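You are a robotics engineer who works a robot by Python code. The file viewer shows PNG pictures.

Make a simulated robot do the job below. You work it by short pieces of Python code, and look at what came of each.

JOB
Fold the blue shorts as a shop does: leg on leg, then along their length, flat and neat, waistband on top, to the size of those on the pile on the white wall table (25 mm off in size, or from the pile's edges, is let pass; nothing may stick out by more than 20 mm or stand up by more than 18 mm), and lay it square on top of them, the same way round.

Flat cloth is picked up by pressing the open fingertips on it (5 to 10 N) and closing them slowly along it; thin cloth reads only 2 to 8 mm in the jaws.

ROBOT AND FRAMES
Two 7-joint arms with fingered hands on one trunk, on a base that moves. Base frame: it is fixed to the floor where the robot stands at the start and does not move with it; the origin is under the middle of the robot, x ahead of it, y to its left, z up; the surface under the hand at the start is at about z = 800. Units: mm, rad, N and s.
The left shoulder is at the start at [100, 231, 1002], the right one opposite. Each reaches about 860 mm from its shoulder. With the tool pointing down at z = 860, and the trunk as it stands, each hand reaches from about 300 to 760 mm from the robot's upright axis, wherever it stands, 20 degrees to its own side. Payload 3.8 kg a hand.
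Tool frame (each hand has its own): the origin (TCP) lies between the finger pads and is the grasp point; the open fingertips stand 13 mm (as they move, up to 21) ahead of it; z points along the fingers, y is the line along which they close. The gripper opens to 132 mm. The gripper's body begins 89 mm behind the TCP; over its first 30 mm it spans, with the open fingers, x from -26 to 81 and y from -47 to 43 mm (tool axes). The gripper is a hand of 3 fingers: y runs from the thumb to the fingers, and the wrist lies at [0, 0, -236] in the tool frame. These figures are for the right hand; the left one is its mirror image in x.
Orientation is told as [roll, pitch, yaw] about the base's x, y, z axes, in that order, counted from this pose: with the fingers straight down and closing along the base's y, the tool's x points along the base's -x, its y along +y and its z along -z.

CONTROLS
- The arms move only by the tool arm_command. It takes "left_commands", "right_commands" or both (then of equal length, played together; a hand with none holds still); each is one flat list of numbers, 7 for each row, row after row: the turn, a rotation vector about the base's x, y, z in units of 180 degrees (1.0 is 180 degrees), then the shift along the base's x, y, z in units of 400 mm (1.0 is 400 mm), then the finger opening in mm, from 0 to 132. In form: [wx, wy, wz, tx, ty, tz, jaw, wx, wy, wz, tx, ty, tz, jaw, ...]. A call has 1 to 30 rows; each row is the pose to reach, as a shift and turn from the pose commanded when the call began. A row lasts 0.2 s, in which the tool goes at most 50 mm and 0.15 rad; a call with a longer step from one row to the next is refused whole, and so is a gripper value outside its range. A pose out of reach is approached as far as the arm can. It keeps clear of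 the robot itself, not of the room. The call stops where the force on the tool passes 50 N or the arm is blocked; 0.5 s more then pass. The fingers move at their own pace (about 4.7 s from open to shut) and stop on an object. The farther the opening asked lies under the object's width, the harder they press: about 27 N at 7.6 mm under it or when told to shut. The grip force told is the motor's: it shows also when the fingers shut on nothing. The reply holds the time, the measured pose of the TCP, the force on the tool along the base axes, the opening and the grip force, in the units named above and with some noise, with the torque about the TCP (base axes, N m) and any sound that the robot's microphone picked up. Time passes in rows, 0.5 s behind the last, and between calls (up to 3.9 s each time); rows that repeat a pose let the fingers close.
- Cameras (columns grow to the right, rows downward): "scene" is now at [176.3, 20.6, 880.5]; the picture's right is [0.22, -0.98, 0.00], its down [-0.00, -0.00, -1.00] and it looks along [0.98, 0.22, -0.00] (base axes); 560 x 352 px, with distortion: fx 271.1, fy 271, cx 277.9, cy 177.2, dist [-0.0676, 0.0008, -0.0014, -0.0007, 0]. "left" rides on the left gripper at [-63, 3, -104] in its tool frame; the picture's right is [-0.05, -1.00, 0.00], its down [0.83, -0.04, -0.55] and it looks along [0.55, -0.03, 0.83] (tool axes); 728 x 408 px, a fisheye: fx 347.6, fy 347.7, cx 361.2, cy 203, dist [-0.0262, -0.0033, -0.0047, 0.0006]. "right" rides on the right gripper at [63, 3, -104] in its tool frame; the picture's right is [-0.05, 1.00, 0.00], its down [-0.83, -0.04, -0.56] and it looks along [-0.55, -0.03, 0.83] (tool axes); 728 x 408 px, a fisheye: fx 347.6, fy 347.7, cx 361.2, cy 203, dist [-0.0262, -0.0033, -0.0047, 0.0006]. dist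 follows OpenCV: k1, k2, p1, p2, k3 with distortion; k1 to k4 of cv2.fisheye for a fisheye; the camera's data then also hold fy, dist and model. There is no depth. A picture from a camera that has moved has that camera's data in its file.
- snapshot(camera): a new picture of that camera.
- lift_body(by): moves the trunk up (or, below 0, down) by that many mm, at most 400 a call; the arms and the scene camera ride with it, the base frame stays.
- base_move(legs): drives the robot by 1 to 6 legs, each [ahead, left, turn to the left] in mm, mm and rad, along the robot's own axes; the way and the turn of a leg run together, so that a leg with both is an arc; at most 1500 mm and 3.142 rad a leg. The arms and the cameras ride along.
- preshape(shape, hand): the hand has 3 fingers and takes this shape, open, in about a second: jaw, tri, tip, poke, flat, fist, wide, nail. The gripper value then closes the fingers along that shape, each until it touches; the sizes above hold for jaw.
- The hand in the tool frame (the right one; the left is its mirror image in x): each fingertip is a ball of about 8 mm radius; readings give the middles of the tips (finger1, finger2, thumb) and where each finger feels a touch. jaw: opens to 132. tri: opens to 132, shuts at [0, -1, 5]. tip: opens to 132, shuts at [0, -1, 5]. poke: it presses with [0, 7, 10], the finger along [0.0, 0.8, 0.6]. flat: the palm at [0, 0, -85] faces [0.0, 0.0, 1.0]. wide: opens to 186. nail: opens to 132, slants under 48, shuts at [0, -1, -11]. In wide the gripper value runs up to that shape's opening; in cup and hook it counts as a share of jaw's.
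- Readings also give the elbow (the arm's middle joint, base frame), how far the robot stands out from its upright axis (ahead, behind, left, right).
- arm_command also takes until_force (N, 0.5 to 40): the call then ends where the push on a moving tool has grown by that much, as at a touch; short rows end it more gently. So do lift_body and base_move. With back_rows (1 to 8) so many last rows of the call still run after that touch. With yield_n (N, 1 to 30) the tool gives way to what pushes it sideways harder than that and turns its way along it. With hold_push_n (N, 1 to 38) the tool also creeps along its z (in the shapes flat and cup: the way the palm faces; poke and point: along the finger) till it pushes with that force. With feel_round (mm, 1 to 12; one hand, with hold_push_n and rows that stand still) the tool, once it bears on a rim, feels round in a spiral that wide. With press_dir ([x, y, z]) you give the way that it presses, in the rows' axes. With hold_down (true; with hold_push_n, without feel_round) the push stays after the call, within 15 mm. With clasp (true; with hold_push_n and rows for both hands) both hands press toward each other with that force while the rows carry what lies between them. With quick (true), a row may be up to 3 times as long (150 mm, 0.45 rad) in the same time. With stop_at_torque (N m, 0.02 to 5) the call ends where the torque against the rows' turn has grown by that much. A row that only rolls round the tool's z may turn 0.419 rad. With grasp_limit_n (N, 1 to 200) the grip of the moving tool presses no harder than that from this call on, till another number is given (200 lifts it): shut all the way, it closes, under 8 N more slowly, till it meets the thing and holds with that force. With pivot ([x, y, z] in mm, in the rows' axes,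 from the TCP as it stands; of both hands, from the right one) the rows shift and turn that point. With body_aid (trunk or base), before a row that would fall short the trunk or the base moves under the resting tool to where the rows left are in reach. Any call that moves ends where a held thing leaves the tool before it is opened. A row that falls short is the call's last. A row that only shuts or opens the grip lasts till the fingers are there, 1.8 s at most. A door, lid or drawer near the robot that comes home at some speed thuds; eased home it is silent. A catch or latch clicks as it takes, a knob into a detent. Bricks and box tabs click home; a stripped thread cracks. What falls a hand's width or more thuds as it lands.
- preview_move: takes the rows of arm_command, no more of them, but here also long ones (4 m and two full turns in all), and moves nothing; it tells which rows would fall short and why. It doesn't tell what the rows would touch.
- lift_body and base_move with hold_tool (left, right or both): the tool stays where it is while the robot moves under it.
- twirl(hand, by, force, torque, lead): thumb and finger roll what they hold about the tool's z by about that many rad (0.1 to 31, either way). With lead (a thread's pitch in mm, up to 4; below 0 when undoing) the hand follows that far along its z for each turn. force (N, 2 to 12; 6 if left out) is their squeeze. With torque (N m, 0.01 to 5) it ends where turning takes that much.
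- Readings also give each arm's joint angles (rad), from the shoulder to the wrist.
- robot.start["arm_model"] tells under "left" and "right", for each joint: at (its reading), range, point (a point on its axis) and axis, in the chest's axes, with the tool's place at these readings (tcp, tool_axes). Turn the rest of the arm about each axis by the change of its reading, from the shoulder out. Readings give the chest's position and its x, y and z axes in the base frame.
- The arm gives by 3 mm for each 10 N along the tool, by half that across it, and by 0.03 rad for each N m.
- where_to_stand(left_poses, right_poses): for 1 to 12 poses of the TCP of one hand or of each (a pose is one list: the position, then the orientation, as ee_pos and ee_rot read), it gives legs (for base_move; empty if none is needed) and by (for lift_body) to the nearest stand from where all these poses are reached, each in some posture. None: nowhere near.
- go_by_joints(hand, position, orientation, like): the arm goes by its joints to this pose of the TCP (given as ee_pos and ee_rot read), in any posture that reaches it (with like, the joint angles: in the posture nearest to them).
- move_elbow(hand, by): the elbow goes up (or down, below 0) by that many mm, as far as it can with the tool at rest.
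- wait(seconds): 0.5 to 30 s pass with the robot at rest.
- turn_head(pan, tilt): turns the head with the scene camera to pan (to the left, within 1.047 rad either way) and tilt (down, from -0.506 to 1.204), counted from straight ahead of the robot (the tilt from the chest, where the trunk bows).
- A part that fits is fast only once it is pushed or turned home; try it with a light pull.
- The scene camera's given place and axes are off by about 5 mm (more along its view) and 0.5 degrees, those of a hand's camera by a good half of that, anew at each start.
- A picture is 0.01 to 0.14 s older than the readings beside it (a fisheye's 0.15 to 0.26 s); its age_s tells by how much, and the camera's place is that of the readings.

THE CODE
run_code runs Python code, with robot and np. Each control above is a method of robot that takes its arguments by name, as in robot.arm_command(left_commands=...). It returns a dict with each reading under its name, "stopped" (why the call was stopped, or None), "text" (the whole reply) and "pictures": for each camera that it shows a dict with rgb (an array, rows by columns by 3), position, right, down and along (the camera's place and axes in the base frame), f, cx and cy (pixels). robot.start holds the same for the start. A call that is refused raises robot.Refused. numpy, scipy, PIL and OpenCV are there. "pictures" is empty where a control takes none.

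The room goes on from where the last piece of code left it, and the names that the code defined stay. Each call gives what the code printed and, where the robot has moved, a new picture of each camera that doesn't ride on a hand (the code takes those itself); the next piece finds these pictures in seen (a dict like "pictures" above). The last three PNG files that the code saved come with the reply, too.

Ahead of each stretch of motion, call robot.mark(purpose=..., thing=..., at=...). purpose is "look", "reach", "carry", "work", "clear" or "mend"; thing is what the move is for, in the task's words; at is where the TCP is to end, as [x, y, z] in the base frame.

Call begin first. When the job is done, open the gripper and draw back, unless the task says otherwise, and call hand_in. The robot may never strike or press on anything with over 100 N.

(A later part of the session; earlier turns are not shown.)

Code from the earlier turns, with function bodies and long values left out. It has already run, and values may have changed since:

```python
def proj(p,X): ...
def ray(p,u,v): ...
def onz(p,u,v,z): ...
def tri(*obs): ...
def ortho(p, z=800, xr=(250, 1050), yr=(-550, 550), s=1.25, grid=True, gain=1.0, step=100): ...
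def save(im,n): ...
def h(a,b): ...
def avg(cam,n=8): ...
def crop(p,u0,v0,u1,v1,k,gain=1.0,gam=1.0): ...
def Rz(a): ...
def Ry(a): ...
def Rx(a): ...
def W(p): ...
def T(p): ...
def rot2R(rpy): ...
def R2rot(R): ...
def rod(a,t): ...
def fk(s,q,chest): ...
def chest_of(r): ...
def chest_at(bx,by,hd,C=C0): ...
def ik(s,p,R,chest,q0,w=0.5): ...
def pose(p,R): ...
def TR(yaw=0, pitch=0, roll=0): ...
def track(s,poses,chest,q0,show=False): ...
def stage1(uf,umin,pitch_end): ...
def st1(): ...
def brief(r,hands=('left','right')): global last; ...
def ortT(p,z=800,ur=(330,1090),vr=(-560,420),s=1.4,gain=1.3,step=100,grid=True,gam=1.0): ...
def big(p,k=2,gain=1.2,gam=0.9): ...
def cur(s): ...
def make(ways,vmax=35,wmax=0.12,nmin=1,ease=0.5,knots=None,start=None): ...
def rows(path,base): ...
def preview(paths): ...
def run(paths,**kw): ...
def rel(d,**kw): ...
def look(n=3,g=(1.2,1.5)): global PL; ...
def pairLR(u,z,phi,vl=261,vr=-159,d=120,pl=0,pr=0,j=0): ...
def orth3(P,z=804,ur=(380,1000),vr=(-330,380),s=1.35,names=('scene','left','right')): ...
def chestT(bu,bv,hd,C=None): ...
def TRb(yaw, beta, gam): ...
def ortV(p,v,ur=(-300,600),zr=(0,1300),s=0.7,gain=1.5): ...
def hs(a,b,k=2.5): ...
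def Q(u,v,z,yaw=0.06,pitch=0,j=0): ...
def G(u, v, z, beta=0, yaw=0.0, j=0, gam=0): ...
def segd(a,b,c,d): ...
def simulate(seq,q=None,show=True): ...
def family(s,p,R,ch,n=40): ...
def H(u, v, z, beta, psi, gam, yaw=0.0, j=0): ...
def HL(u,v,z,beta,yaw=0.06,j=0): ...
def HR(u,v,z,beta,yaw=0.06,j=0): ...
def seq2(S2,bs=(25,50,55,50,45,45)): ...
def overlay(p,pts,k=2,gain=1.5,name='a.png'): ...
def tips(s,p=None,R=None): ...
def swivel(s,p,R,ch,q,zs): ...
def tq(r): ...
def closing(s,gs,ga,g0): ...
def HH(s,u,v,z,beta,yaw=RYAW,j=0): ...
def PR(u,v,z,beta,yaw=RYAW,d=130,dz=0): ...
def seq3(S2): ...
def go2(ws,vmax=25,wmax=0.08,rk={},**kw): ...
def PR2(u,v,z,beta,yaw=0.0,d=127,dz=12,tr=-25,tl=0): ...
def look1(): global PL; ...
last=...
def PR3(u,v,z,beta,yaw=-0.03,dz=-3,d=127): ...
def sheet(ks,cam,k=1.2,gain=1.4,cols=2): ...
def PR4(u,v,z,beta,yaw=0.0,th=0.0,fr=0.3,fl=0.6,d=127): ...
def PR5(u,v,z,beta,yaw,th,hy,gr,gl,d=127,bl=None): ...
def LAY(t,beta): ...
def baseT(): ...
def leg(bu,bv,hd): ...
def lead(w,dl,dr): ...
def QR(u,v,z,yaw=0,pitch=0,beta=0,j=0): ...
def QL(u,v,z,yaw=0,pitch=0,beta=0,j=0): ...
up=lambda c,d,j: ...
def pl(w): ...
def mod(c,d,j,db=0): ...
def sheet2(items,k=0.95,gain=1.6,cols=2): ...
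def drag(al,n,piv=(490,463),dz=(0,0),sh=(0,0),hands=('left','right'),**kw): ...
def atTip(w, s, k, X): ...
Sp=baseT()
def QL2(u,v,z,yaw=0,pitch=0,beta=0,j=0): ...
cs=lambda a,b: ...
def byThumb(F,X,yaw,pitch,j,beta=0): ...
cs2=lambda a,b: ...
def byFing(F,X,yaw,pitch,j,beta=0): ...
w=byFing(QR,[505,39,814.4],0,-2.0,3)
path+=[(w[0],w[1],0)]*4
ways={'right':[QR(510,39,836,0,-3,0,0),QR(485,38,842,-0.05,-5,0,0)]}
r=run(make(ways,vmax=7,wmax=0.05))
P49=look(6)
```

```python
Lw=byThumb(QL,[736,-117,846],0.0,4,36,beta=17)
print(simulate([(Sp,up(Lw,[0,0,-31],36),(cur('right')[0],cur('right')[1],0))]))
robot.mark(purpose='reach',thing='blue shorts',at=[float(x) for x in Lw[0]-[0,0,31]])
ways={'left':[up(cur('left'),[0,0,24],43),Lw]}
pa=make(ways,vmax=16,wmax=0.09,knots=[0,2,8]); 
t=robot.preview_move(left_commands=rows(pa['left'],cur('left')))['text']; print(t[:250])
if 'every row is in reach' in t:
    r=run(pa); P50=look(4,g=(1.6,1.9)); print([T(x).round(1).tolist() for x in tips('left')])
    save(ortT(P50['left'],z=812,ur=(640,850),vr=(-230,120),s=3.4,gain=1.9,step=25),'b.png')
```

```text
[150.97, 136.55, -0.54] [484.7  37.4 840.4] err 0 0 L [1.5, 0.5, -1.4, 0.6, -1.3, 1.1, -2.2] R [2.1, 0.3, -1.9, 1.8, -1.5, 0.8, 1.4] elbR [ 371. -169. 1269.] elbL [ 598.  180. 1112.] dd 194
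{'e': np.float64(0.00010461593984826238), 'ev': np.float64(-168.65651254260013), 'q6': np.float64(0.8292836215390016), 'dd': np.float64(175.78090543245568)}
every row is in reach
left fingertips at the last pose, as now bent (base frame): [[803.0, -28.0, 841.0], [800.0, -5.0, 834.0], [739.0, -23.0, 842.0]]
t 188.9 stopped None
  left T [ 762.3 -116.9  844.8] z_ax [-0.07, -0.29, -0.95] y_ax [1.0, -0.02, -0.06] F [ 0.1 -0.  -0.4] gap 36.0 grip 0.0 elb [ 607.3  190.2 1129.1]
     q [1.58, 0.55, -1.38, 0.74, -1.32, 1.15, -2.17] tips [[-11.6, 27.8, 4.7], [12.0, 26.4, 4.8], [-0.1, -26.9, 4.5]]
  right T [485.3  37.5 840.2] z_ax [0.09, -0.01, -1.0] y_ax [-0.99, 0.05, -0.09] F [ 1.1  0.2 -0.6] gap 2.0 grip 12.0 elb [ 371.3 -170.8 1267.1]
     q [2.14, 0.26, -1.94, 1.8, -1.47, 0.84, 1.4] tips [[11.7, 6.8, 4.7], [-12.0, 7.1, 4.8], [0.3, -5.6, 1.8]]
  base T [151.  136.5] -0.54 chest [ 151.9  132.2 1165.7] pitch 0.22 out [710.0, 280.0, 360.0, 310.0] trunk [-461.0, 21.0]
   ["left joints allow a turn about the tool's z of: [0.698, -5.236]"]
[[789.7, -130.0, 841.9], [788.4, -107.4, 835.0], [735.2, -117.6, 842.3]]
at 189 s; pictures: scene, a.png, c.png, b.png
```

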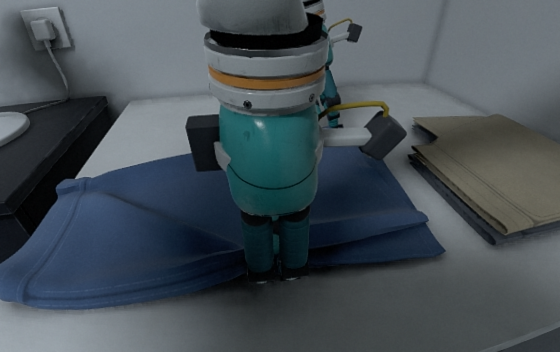

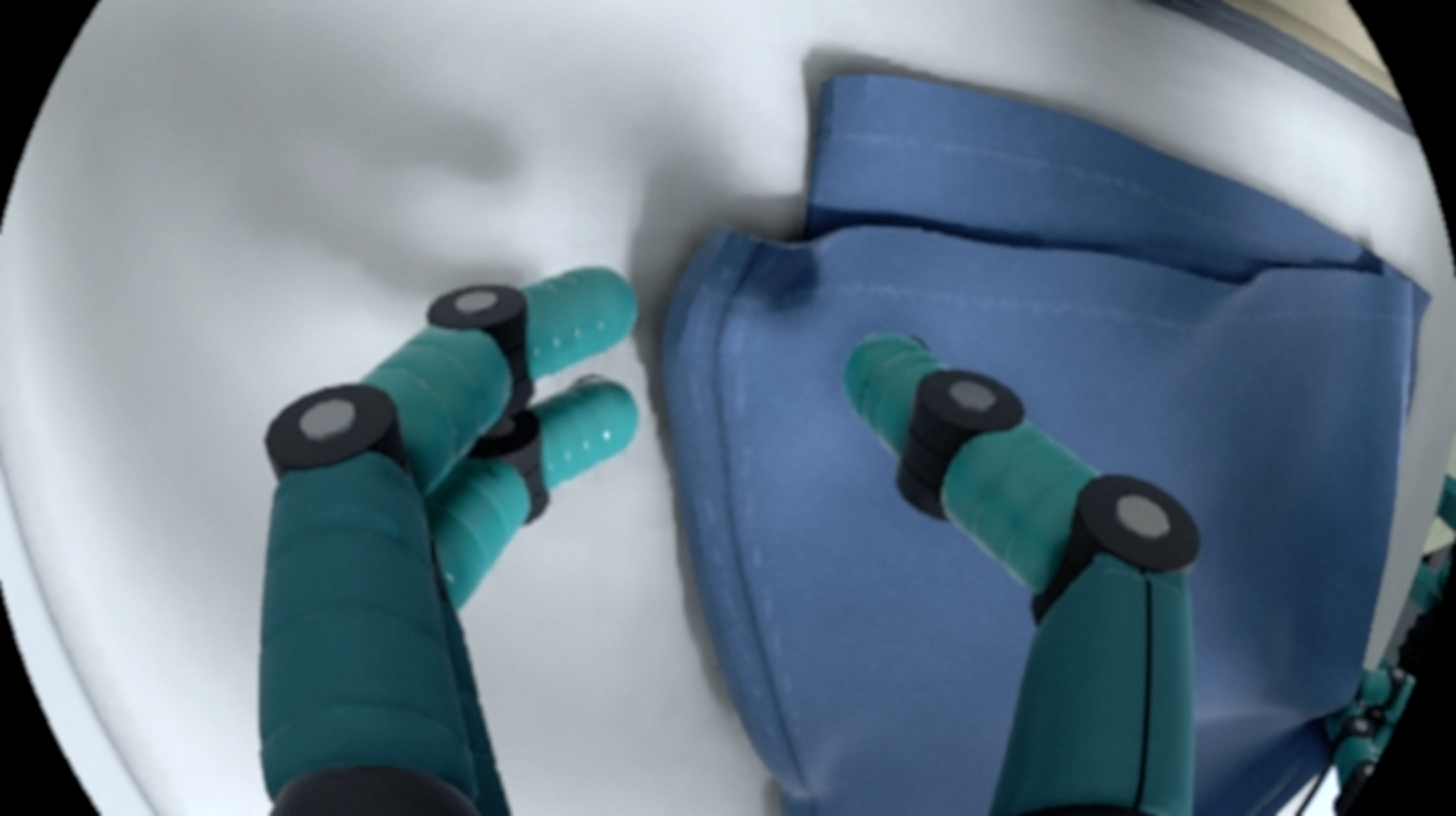

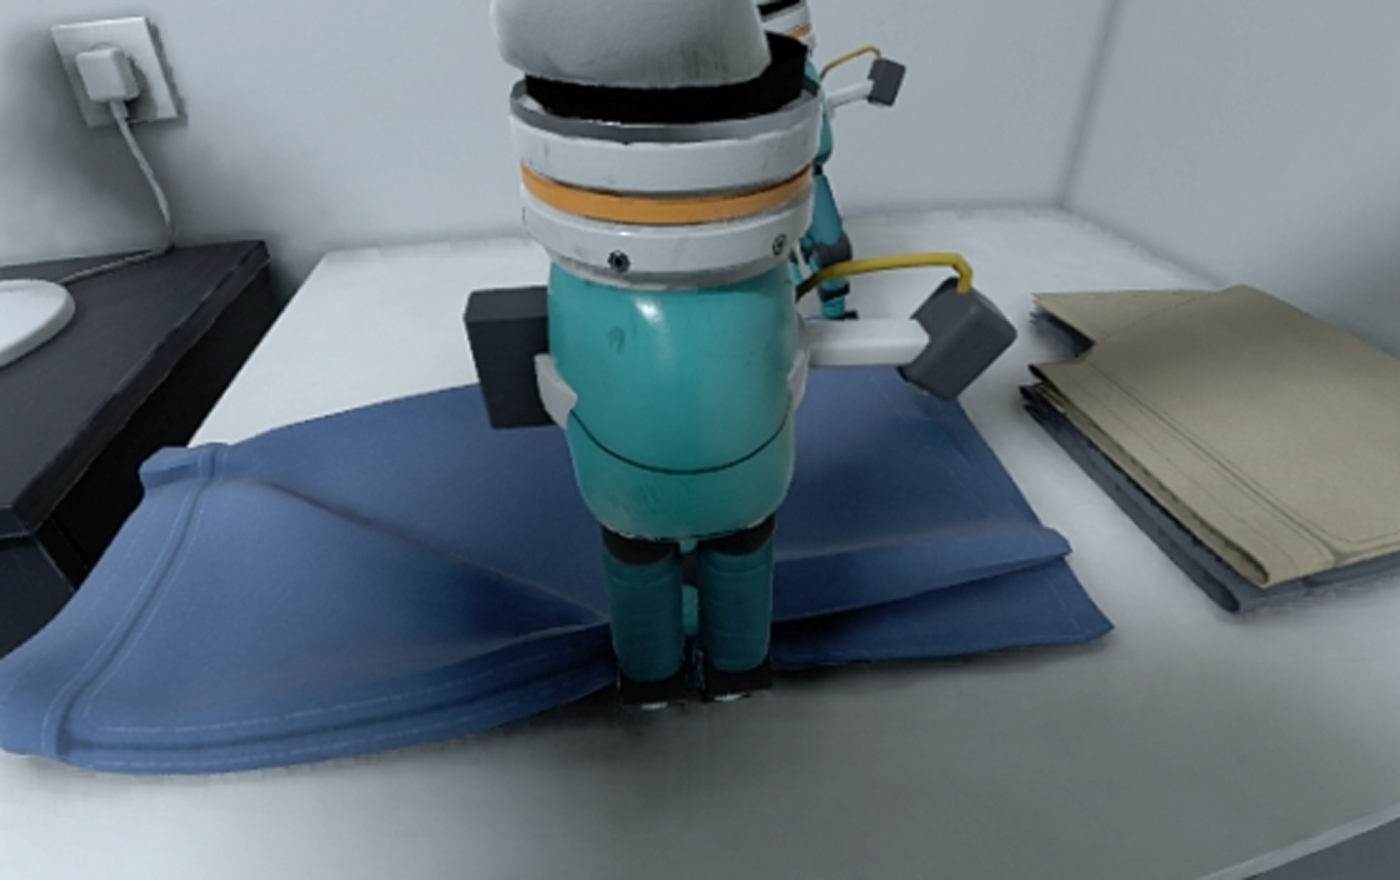

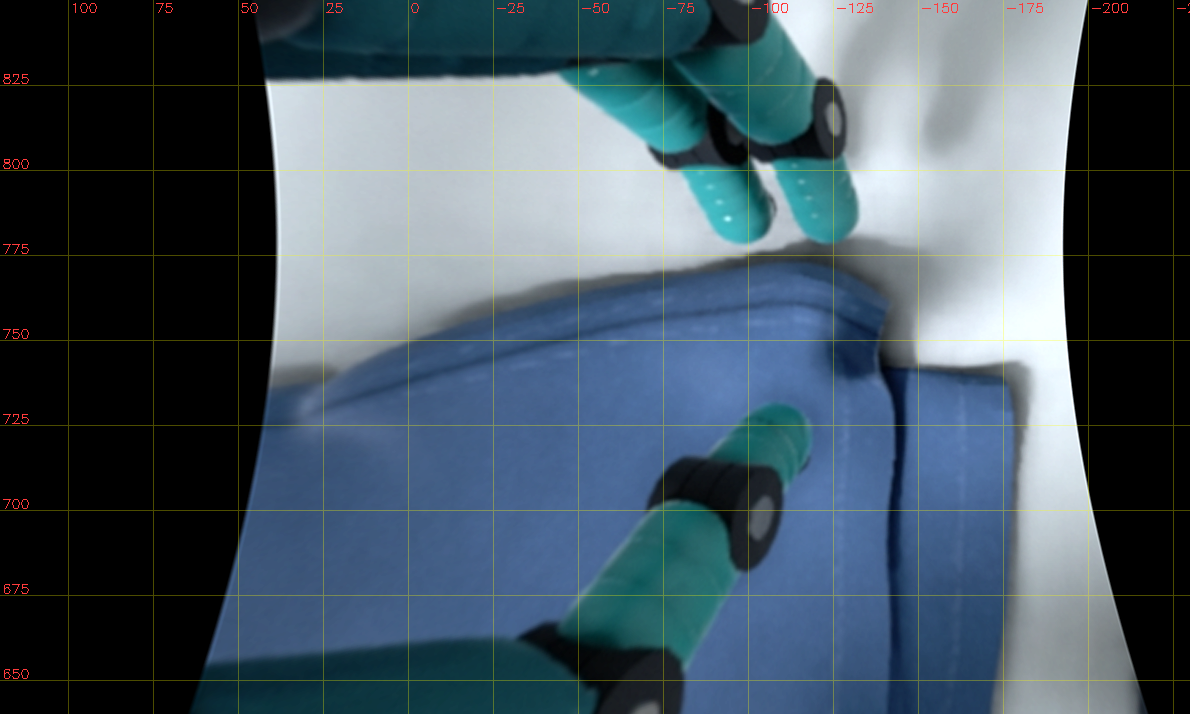

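```python
ways={'left':[byThumb(QL,[735,-114,826],0.0,1.5,36,beta=17),byThumb(QL,[735,-113,815.6],0.0,0.5,36,beta=17)]}
r=run(make(ways,vmax=7,wmax=0.05)); tq(r)
path=[byThumb(QL,[735,-113,815.4],0.0,0.5,j,beta=17) for j in [32,28,24,20,16,12,8,4]]
w=byThumb(QL,[735,-113,815.4],0.0,0.5,3,beta=17); path+=[(w[0],w[1],0)]*3
if last['left_ft_force'][2]<12:
    r=run({'left':path},grasp_limit_n=9); tq(r); print([T(x).round(1).tolist() for x in tips('left')])
P51=look(2,g=(1.6,1.9))
```

```text
t 190.1 stopped None
  left T [ 762.8 -111.8  820.3] z_ax [-0.01, -0.29, -0.96] y_ax [1.0, 0.0, -0.01] F [0.6 0.5 2.4] gap 36.0 grip 0.0 elb [ 610.9  203.8 1120.9]
     q [1.55, 0.58, -1.42, 0.84, -1.39, 1.05, -2.08] tips [[-11.6, 27.8, 4.7], [12.0, 26.5, 5.1], [-0.1, -26.9, 4.5]]
  right T [485.   37.4 840.4] z_ax [0.09, -0.01, -1.0] y_ax [-0.99, 0.05, -0.09] F [ 1.3  0.1 -0.7] gap 2.0 grip 11.9 elb [ 371.3 -170.8 1267.1]
     q [2.14, 0.26, -1.94, 1.8, -1.47, 0.84, 1.4] tips [[11.7, 6.8, 4.7], [-12.0, 7.1, 4.8], [0.3, -5.6, 1.8]]
  base T [151.  136.5] -0.54 chest [ 151.4  132.2 1165.8] pitch 0.22 out [710.0, 280.0, 370.0, 310.0] trunk [-461.0, 21.0]
   ['left_touch: [-, [15.3, 25.2, 14.4], -]', "left joints allow a turn about the tool's z of: [0.873, -5.236]"]
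left tool F [-0.2  0.6 -2.5] tool M (Ncm) [ 6.5 -1.3  3.3] tip bottoms z [811.0, 803.7, 808.3]
right tool F [-0.2 -1.3  0.8] tool M (Ncm) [-8.9 -1.8 -0.9] tip bottoms z [827.2, 827.0, 831.1]
t 193.2 stopped None
  left T [ 745.  -111.4  819.4] z_ax [-0.01, -0.29, -0.96] y_ax [1.0, -0.0, -0.01] F [0.9 0.3 3.5] gap 8.0 grip 8.8 elb [ 615.4  214.2 1124. ]
     q [1.54, 0.62, -1.44, 0.96, -1.42, 1.03, -2.0] tips [[-12.1, 9.3, 4.1], [11.8, 10.9, 4.6], [-0.3, -7.0, 2.8]]
  right T [485.1  37.5 840.1] z_ax [0.08, -0.01, -1.0] y_ax [-1.0, 0.05, -0.08] F [ 1.3  0.2 -0.6] gap 2.0 grip 11.6 elb [ 371.3 -170.8 1267.1]
     q [2.14, 0.26, -1.94, 1.8, -1.47, 0.84, 1.4] tips [[11.7, 6.8, 4.7], [-12.0, 7.1, 4.8], [0.3, -5.6, 1.8]]
  base T [151.  136.5] -0.54 chest [ 151.6  132.1 1165.8] pitch 0.22 out [680.0, 280.0, 380.0, 310.0] trunk [-461.0, 21.0]
   ['left_mean force: [0.81, 0.04, 2.66]', 'left_touch: [-, [15.8, 9.4, 13.4], -]', 'right_mean force: [1.2, 0.32, -0.61]', "left joints allow a turn about the tool's z of: [0.873, -5.061]"]
left tool F [-0.8  0.9 -3.4] tool M (Ncm) [1.8 3.1 3.6] tip bottoms z [811.0, 803.5, 808.9]
right tool F [-0.3 -1.3  0.7] tool M (Ncm) [-11.1   1.1  -1.1] tip bottoms z [826.9, 826.7, 830.8]
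[[754.2, -124.2, 819.0], [755.9, -101.5, 811.5], [738.0, -112.5, 816.9]]
at 193 s; pictures: scene, a.png, b.png, c.png
```

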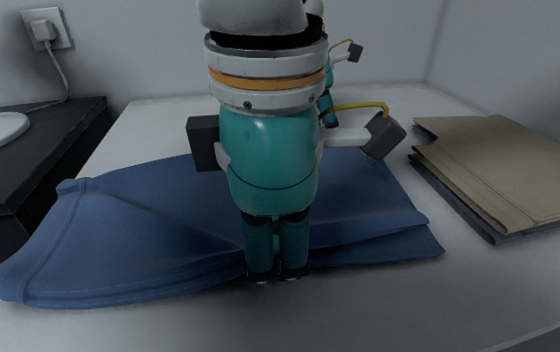

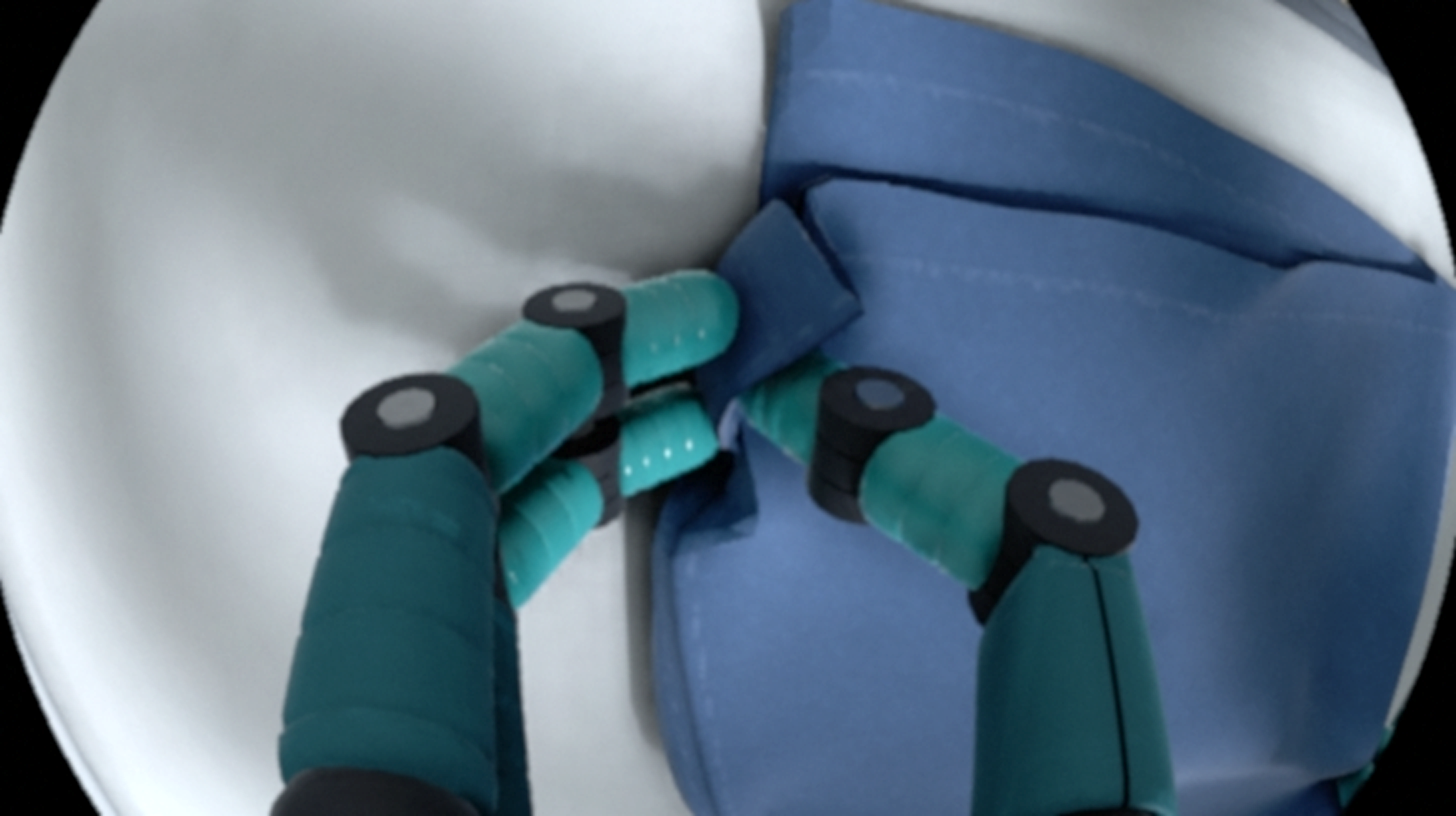

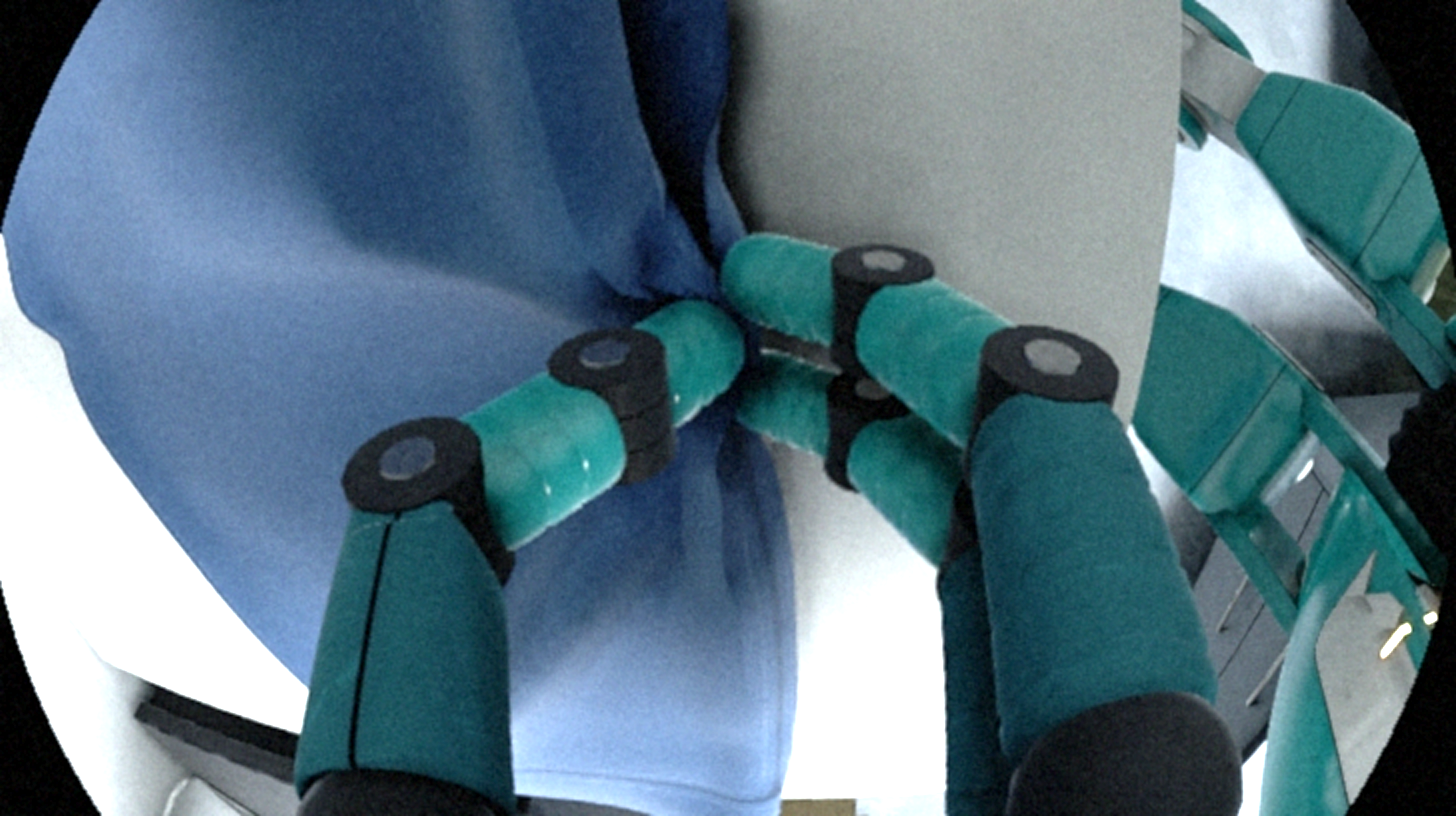

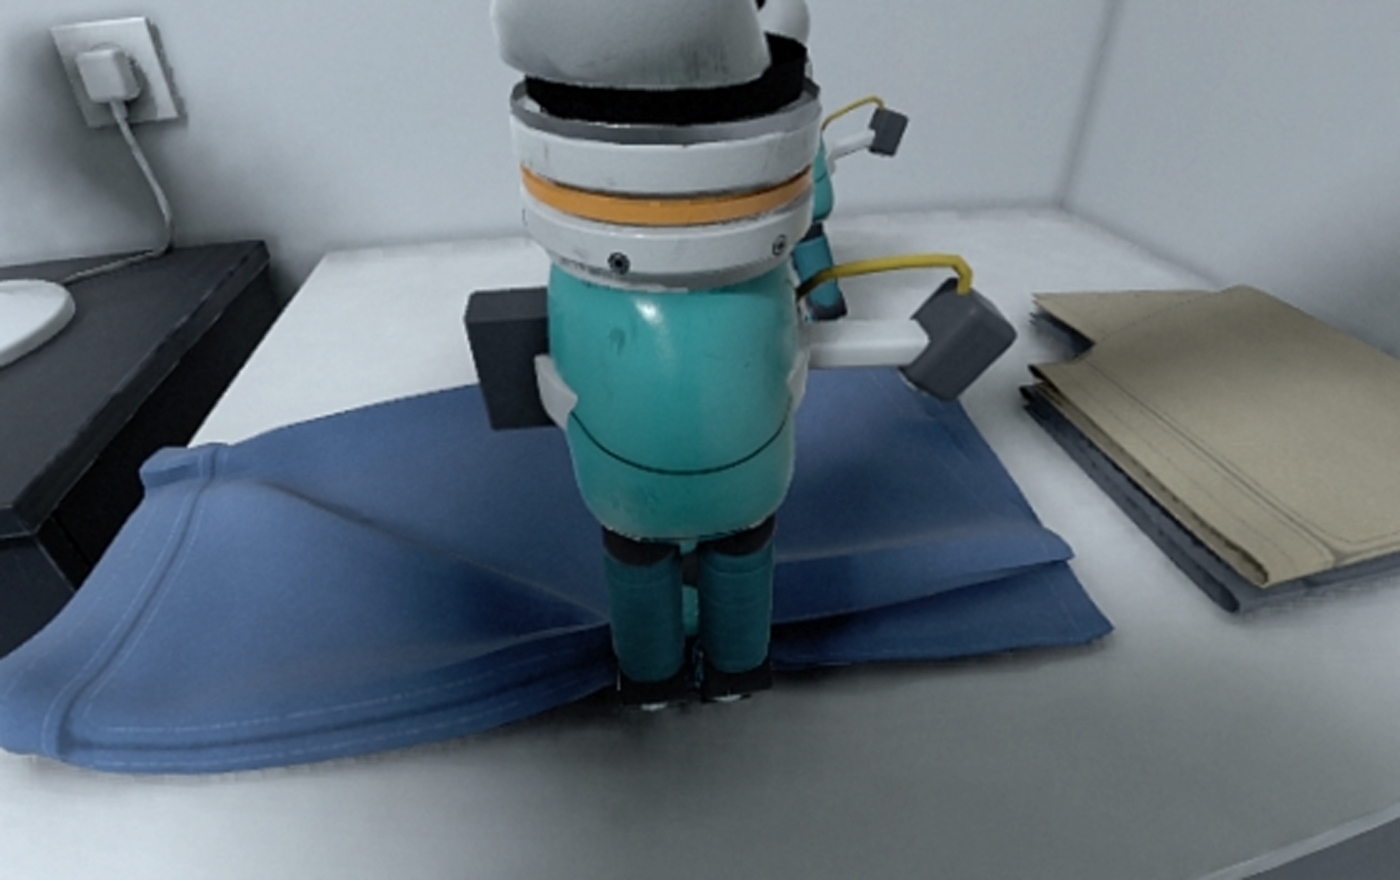

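```python
import inspect
P52=look(3)
brief(last); tq(last)
```

```text
t 193.2 stopped None
  left T [ 745.  -111.4  819.4] z_ax [-0.01, -0.29, -0.96] y_ax [1.0, -0.0, -0.01] F [0.9 0.3 3.5] gap 8.0 grip 8.8 elb [ 615.4  214.2 1124. ]
     q [1.54, 0.62, -1.44, 0.96, -1.42, 1.03, -2.0] tips [[-12.1, 9.3, 4.1], [11.8, 10.9, 4.6], [-0.3, -7.0, 2.8]]
  right T [485.1  37.5 840.1] z_ax [0.08, -0.01, -1.0] y_ax [-1.0, 0.05, -0.08] F [ 1.3  0.2 -0.6] gap 2.0 grip 11.6 elb [ 371.3 -170.8 1267.1]
     q [2.14, 0.26, -1.94, 1.8, -1.47, 0.84, 1.4] tips [[11.7, 6.8, 4.7], [-12.0, 7.1, 4.8], [0.3, -5.6, 1.8]]
  base T [151.  136.5] -0.54 chest [ 151.6  132.1 1165.8] pitch 0.22 out [680.0, 280.0, 380.0, 310.0] trunk [-461.0, 21.0]
left tool F [-0.8  0.9 -3.4] tool M (Ncm) [1.8 3.1 3.6] tip bottoms z [811.0, 803.5, 808.9]
right tool F [-0.3 -1.3  0.7] tool M (Ncm) [-11.1   1.1  -1.1] tip bottoms z [826.9, 826.7, 830.8]
at 193 s; pictures: a.png, b.png, c.png
```

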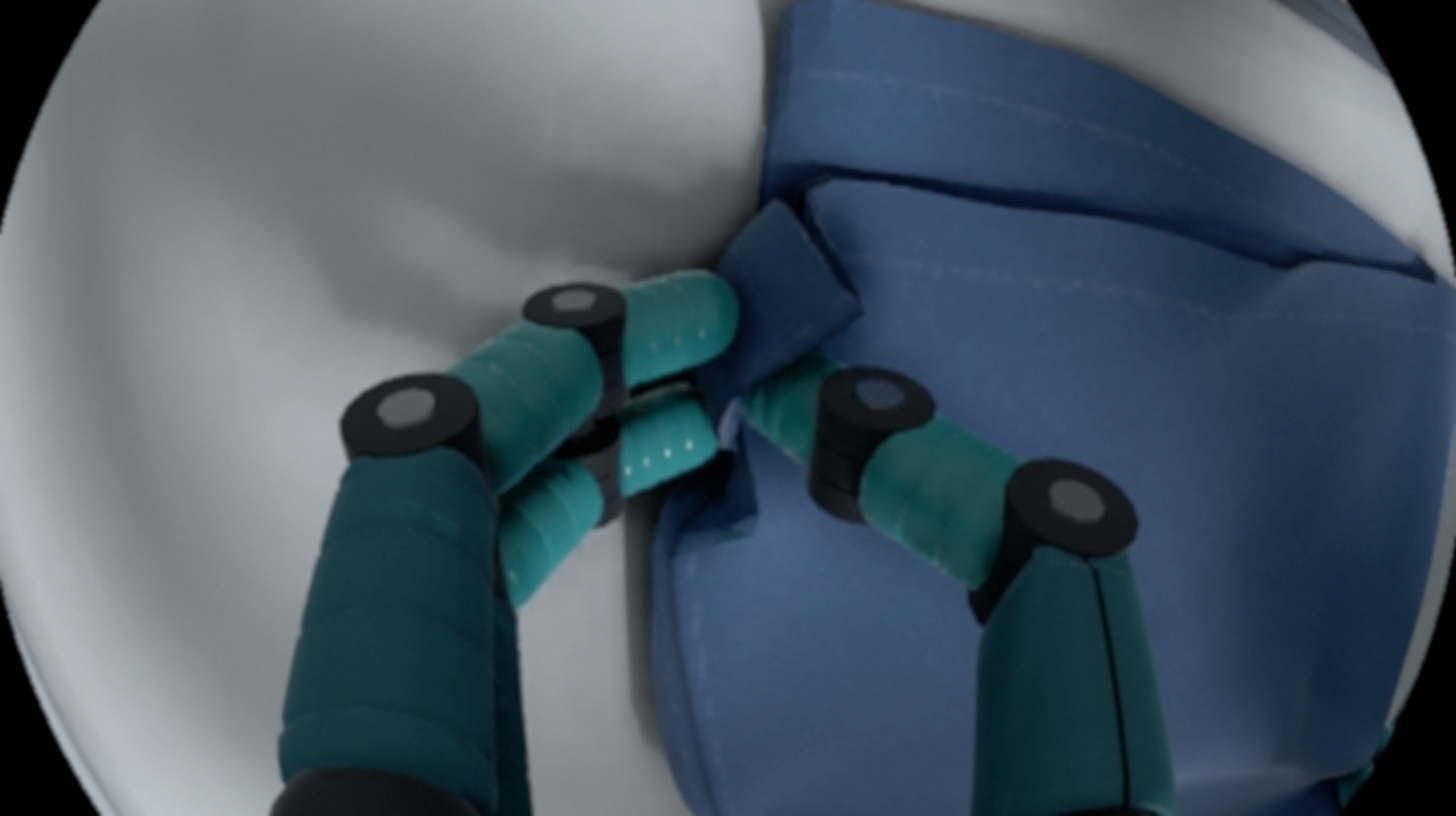

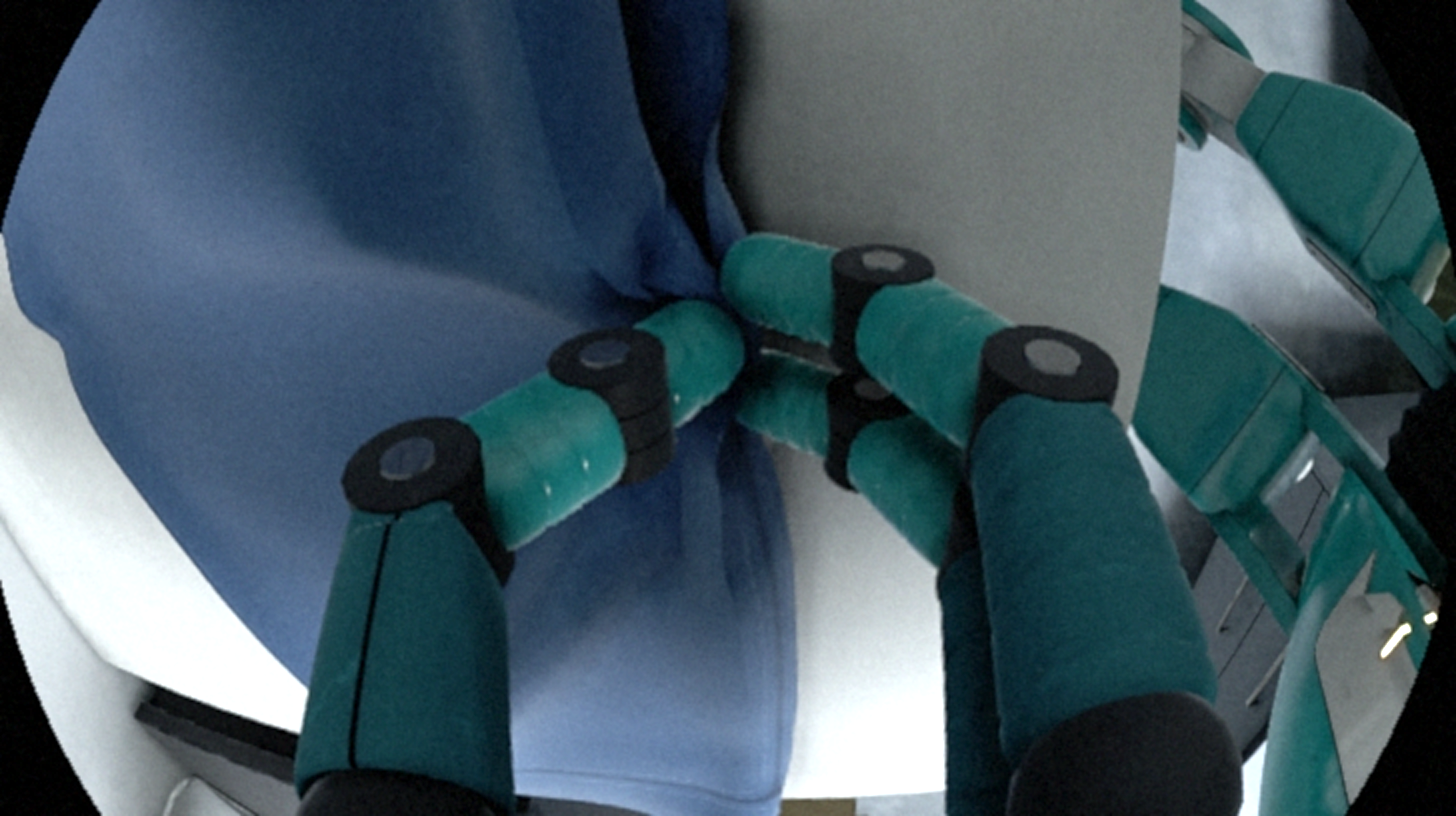

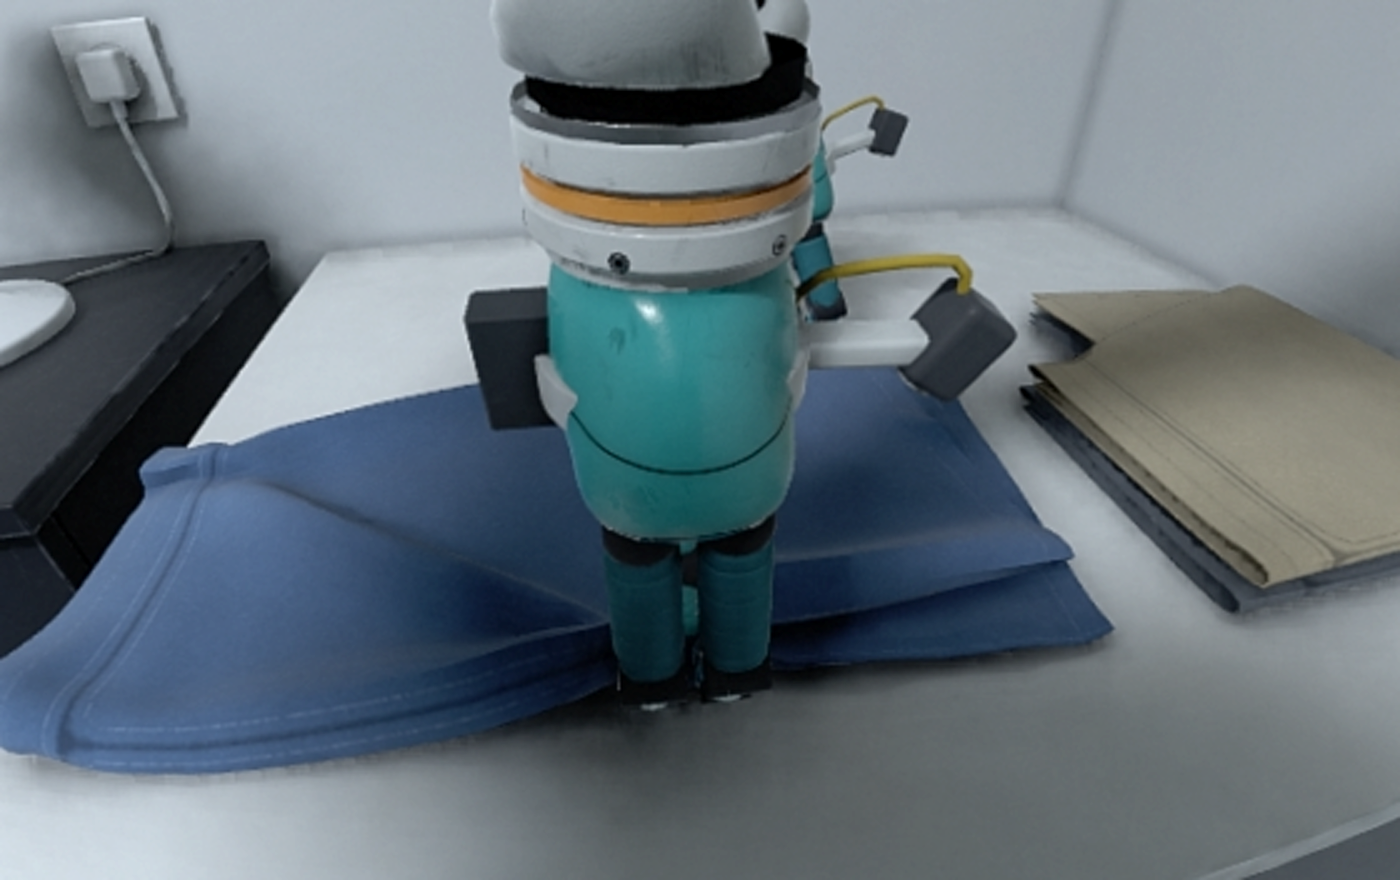

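```python
robot.mark(purpose="work",thing="upper leg of the blue shorts (line it up on the lower leg)",at=W([727,-155,824]).tolist())
L0=cur('left')+(0,)
pa=make({'left':[up(L0,[-3,-3,25],0),up(L0,[-12,-22,42],0)]},vmax=14,wmax=0.08)
preview(pa); r=run(pa); tq(r)
P53=look(2)
```

```text
5 rows; every row is in reach
left fingertips at the last pose, as now bent (base frame): [[754.0, -51.0, 859.0], [753.0, -28.0, 852.0], [737.0, -41.0, 858.0]]
t 194.6 stopped None
  left T [ 732.  -133.9  859.9] z_ax [-0.01, -0.29, -0.96] y_ax [1.0, -0.0, -0.01] F [-0.2  0.3 -0.5] gap 2.4 grip 4.0 elb [ 614.8  202.2 1146. ]
     q [1.62, 0.61, -1.43, 0.99, -1.42, 1.09, -1.93] tips [[-12.4, 7.9, 4.8], [11.6, 7.8, 5.4], [1.0, -8.2, 2.7]]
  right T [485.1  37.4 840.2] z_ax [0.08, -0.01, -1.0] y_ax [-1.0, 0.05, -0.08] F [ 1.1  0.3 -0.8] gap 2.0 grip 11.9 elb [ 371.3 -170.8 1267.1]
     q [2.14, 0.26, -1.94, 1.8, -1.47, 0.84, 1.4] tips [[11.7, 6.8, 4.7], [-12.0, 7.1, 4.8], [0.3, -5.6, 1.8]]
  base T [151.  136.5] -0.54 chest [ 151.8  131.9 1165.7] pitch 0.22 out [680.0, 280.0, 370.0, 310.0] trunk [-461.0, 21.0]
   ["left joints allow a turn about the tool's z of: [1.047, -5.061]"]
left tool F [ 0.5 -0.2  0.4] tool M (Ncm) [-0.8 -2.2  3.4] tip bottoms z [850.9, 843.3, 849.1]
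right tool F [-0.3 -1.1  0.9] tool M (Ncm) [-10.   -0.8   0. ] tip bottoms z [827.0, 826.8, 830.9]
at 195 s; pictures: scene, a.png, b.png, c.png
```

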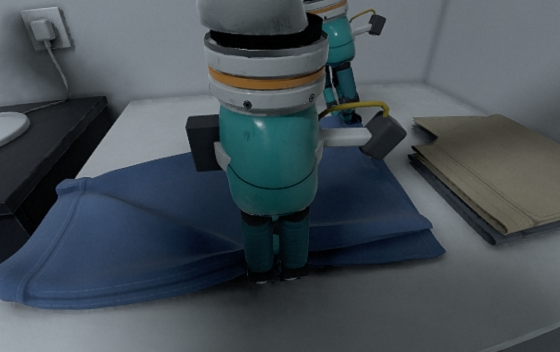

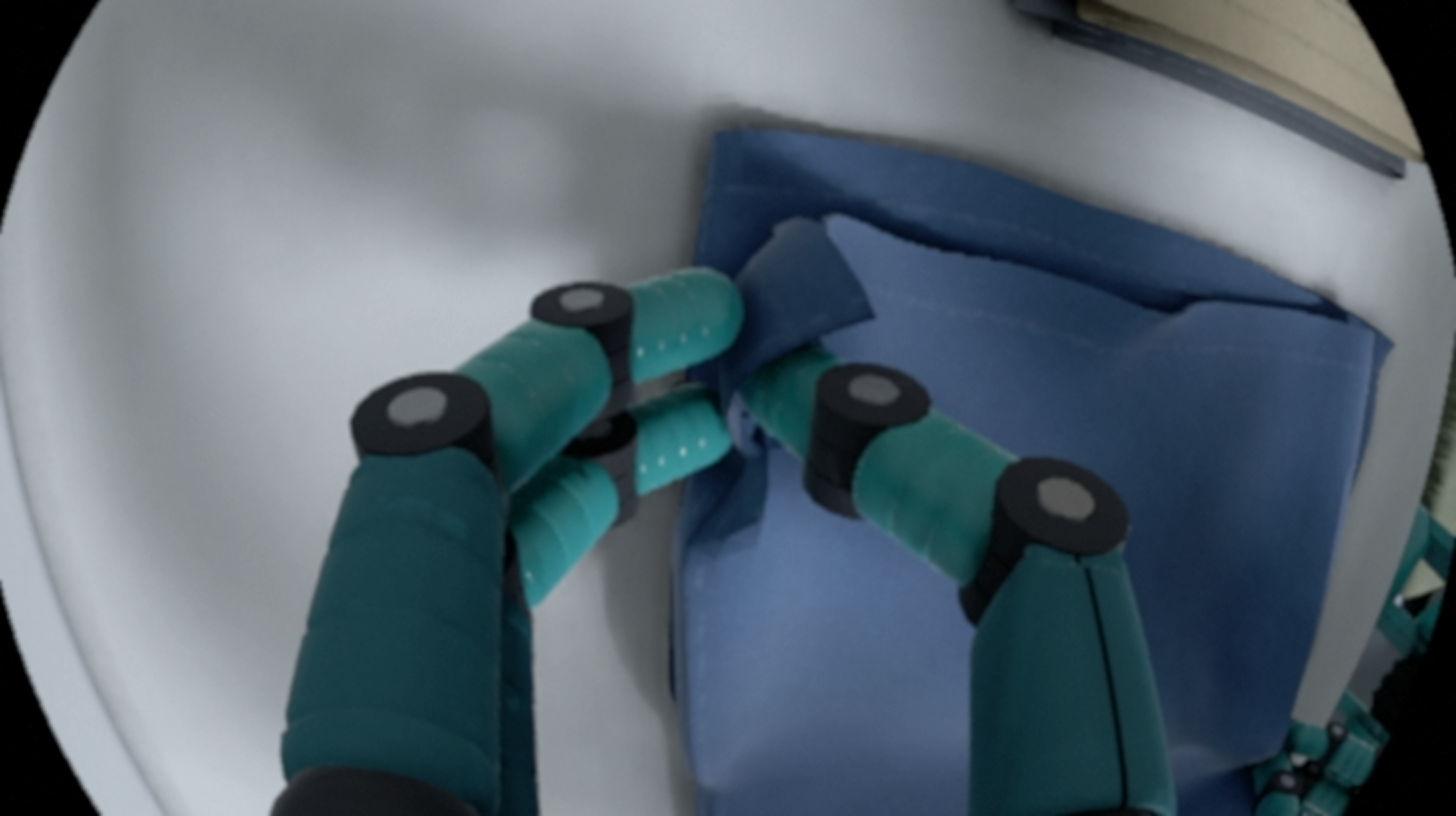

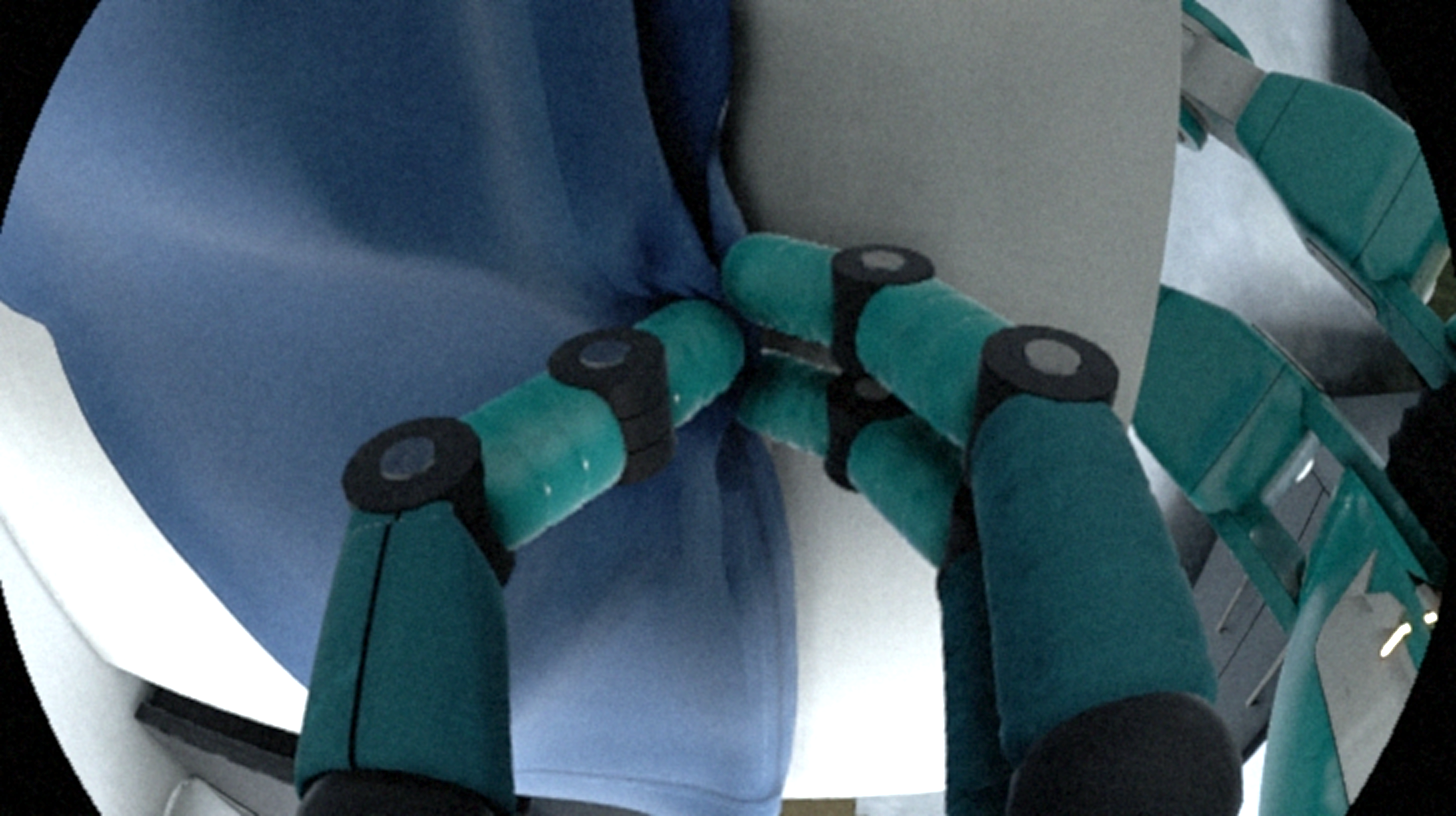

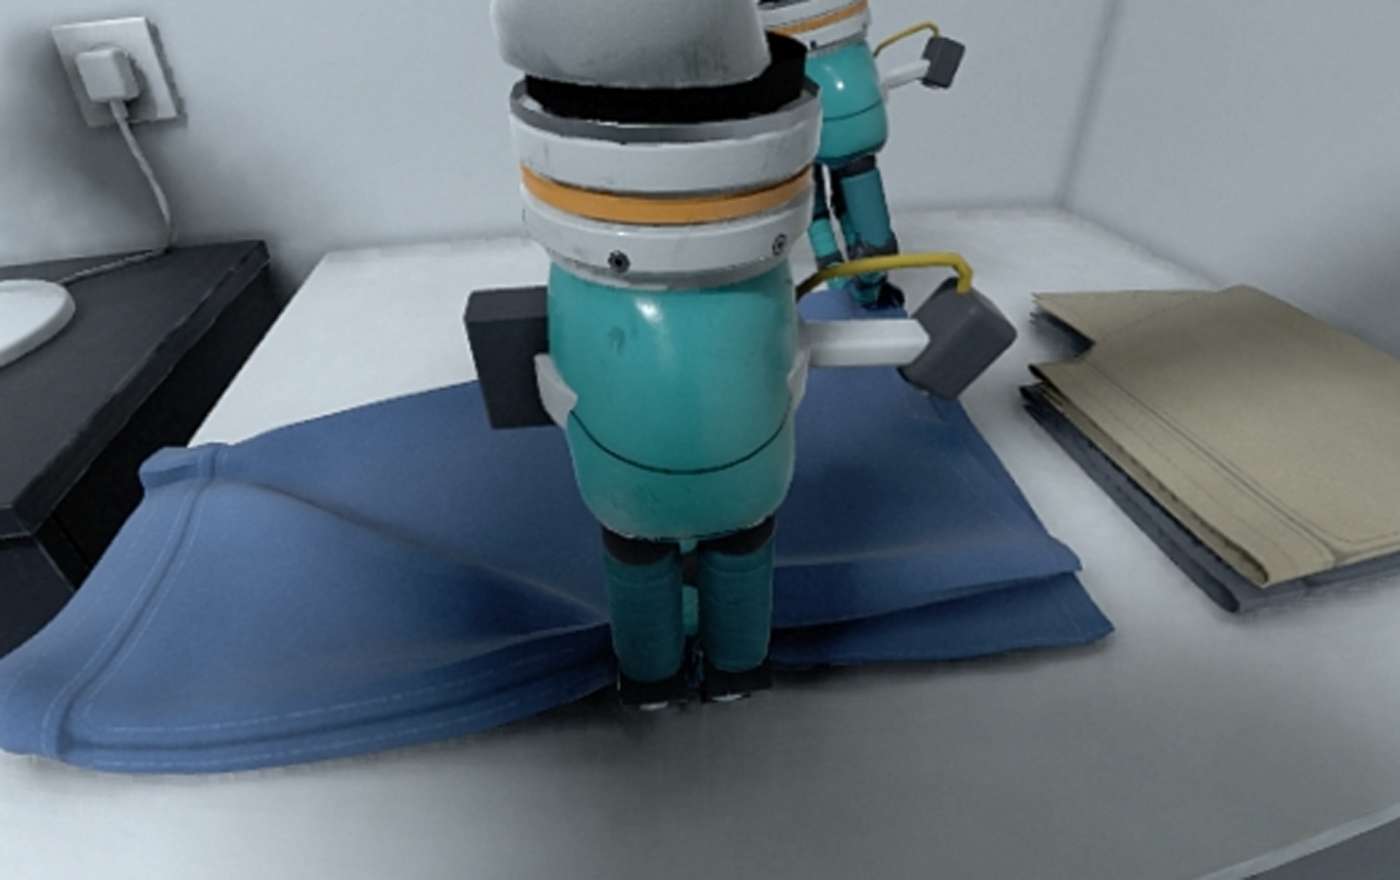

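```python
p=P53['left']
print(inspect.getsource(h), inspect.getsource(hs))
for nm,(x,y),zs in [('low corner',(716,131),[805]),('low hem mid',(1000,172),[805]),('low hem',(1320,296),[805]),('low inner',(1392,343),[805]),('up hem near pinch',(835,215),[835,845,855]),('up hem mid',(1050,280),[815,825,835]),('up hem',(1180,310),[812,820]),('up inner',(1375,330),[812,820]),('low side',(690,300),[805]),('low side2',(672,680),[805]),('up side',(690,780),[815,825])]:
    print(nm,[T(onz(p,(x+.5)/2-.5,(y+.5)/2-.5,z)).round().tolist() for z in zs])
save(ortT(P53['left'],806,(430,800),(-260,150),2.2,1.4,50),'a.png')
save(ortT(P53['scene'],808,(400,800),(-300,350),1.8,1.6,50),'b.png')
```

```text
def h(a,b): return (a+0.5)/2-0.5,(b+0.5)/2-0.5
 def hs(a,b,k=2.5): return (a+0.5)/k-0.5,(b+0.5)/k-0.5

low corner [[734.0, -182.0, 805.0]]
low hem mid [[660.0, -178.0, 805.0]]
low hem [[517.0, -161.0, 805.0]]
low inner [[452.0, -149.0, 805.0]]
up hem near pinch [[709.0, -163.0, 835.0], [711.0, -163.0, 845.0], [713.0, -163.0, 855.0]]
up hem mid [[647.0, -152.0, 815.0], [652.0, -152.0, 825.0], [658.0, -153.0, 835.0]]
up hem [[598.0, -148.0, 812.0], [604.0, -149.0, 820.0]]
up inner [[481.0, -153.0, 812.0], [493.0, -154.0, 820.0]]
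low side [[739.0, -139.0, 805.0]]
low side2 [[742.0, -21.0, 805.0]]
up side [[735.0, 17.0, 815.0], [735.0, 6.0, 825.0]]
at 195 s; pictures: a.png, b.png
```

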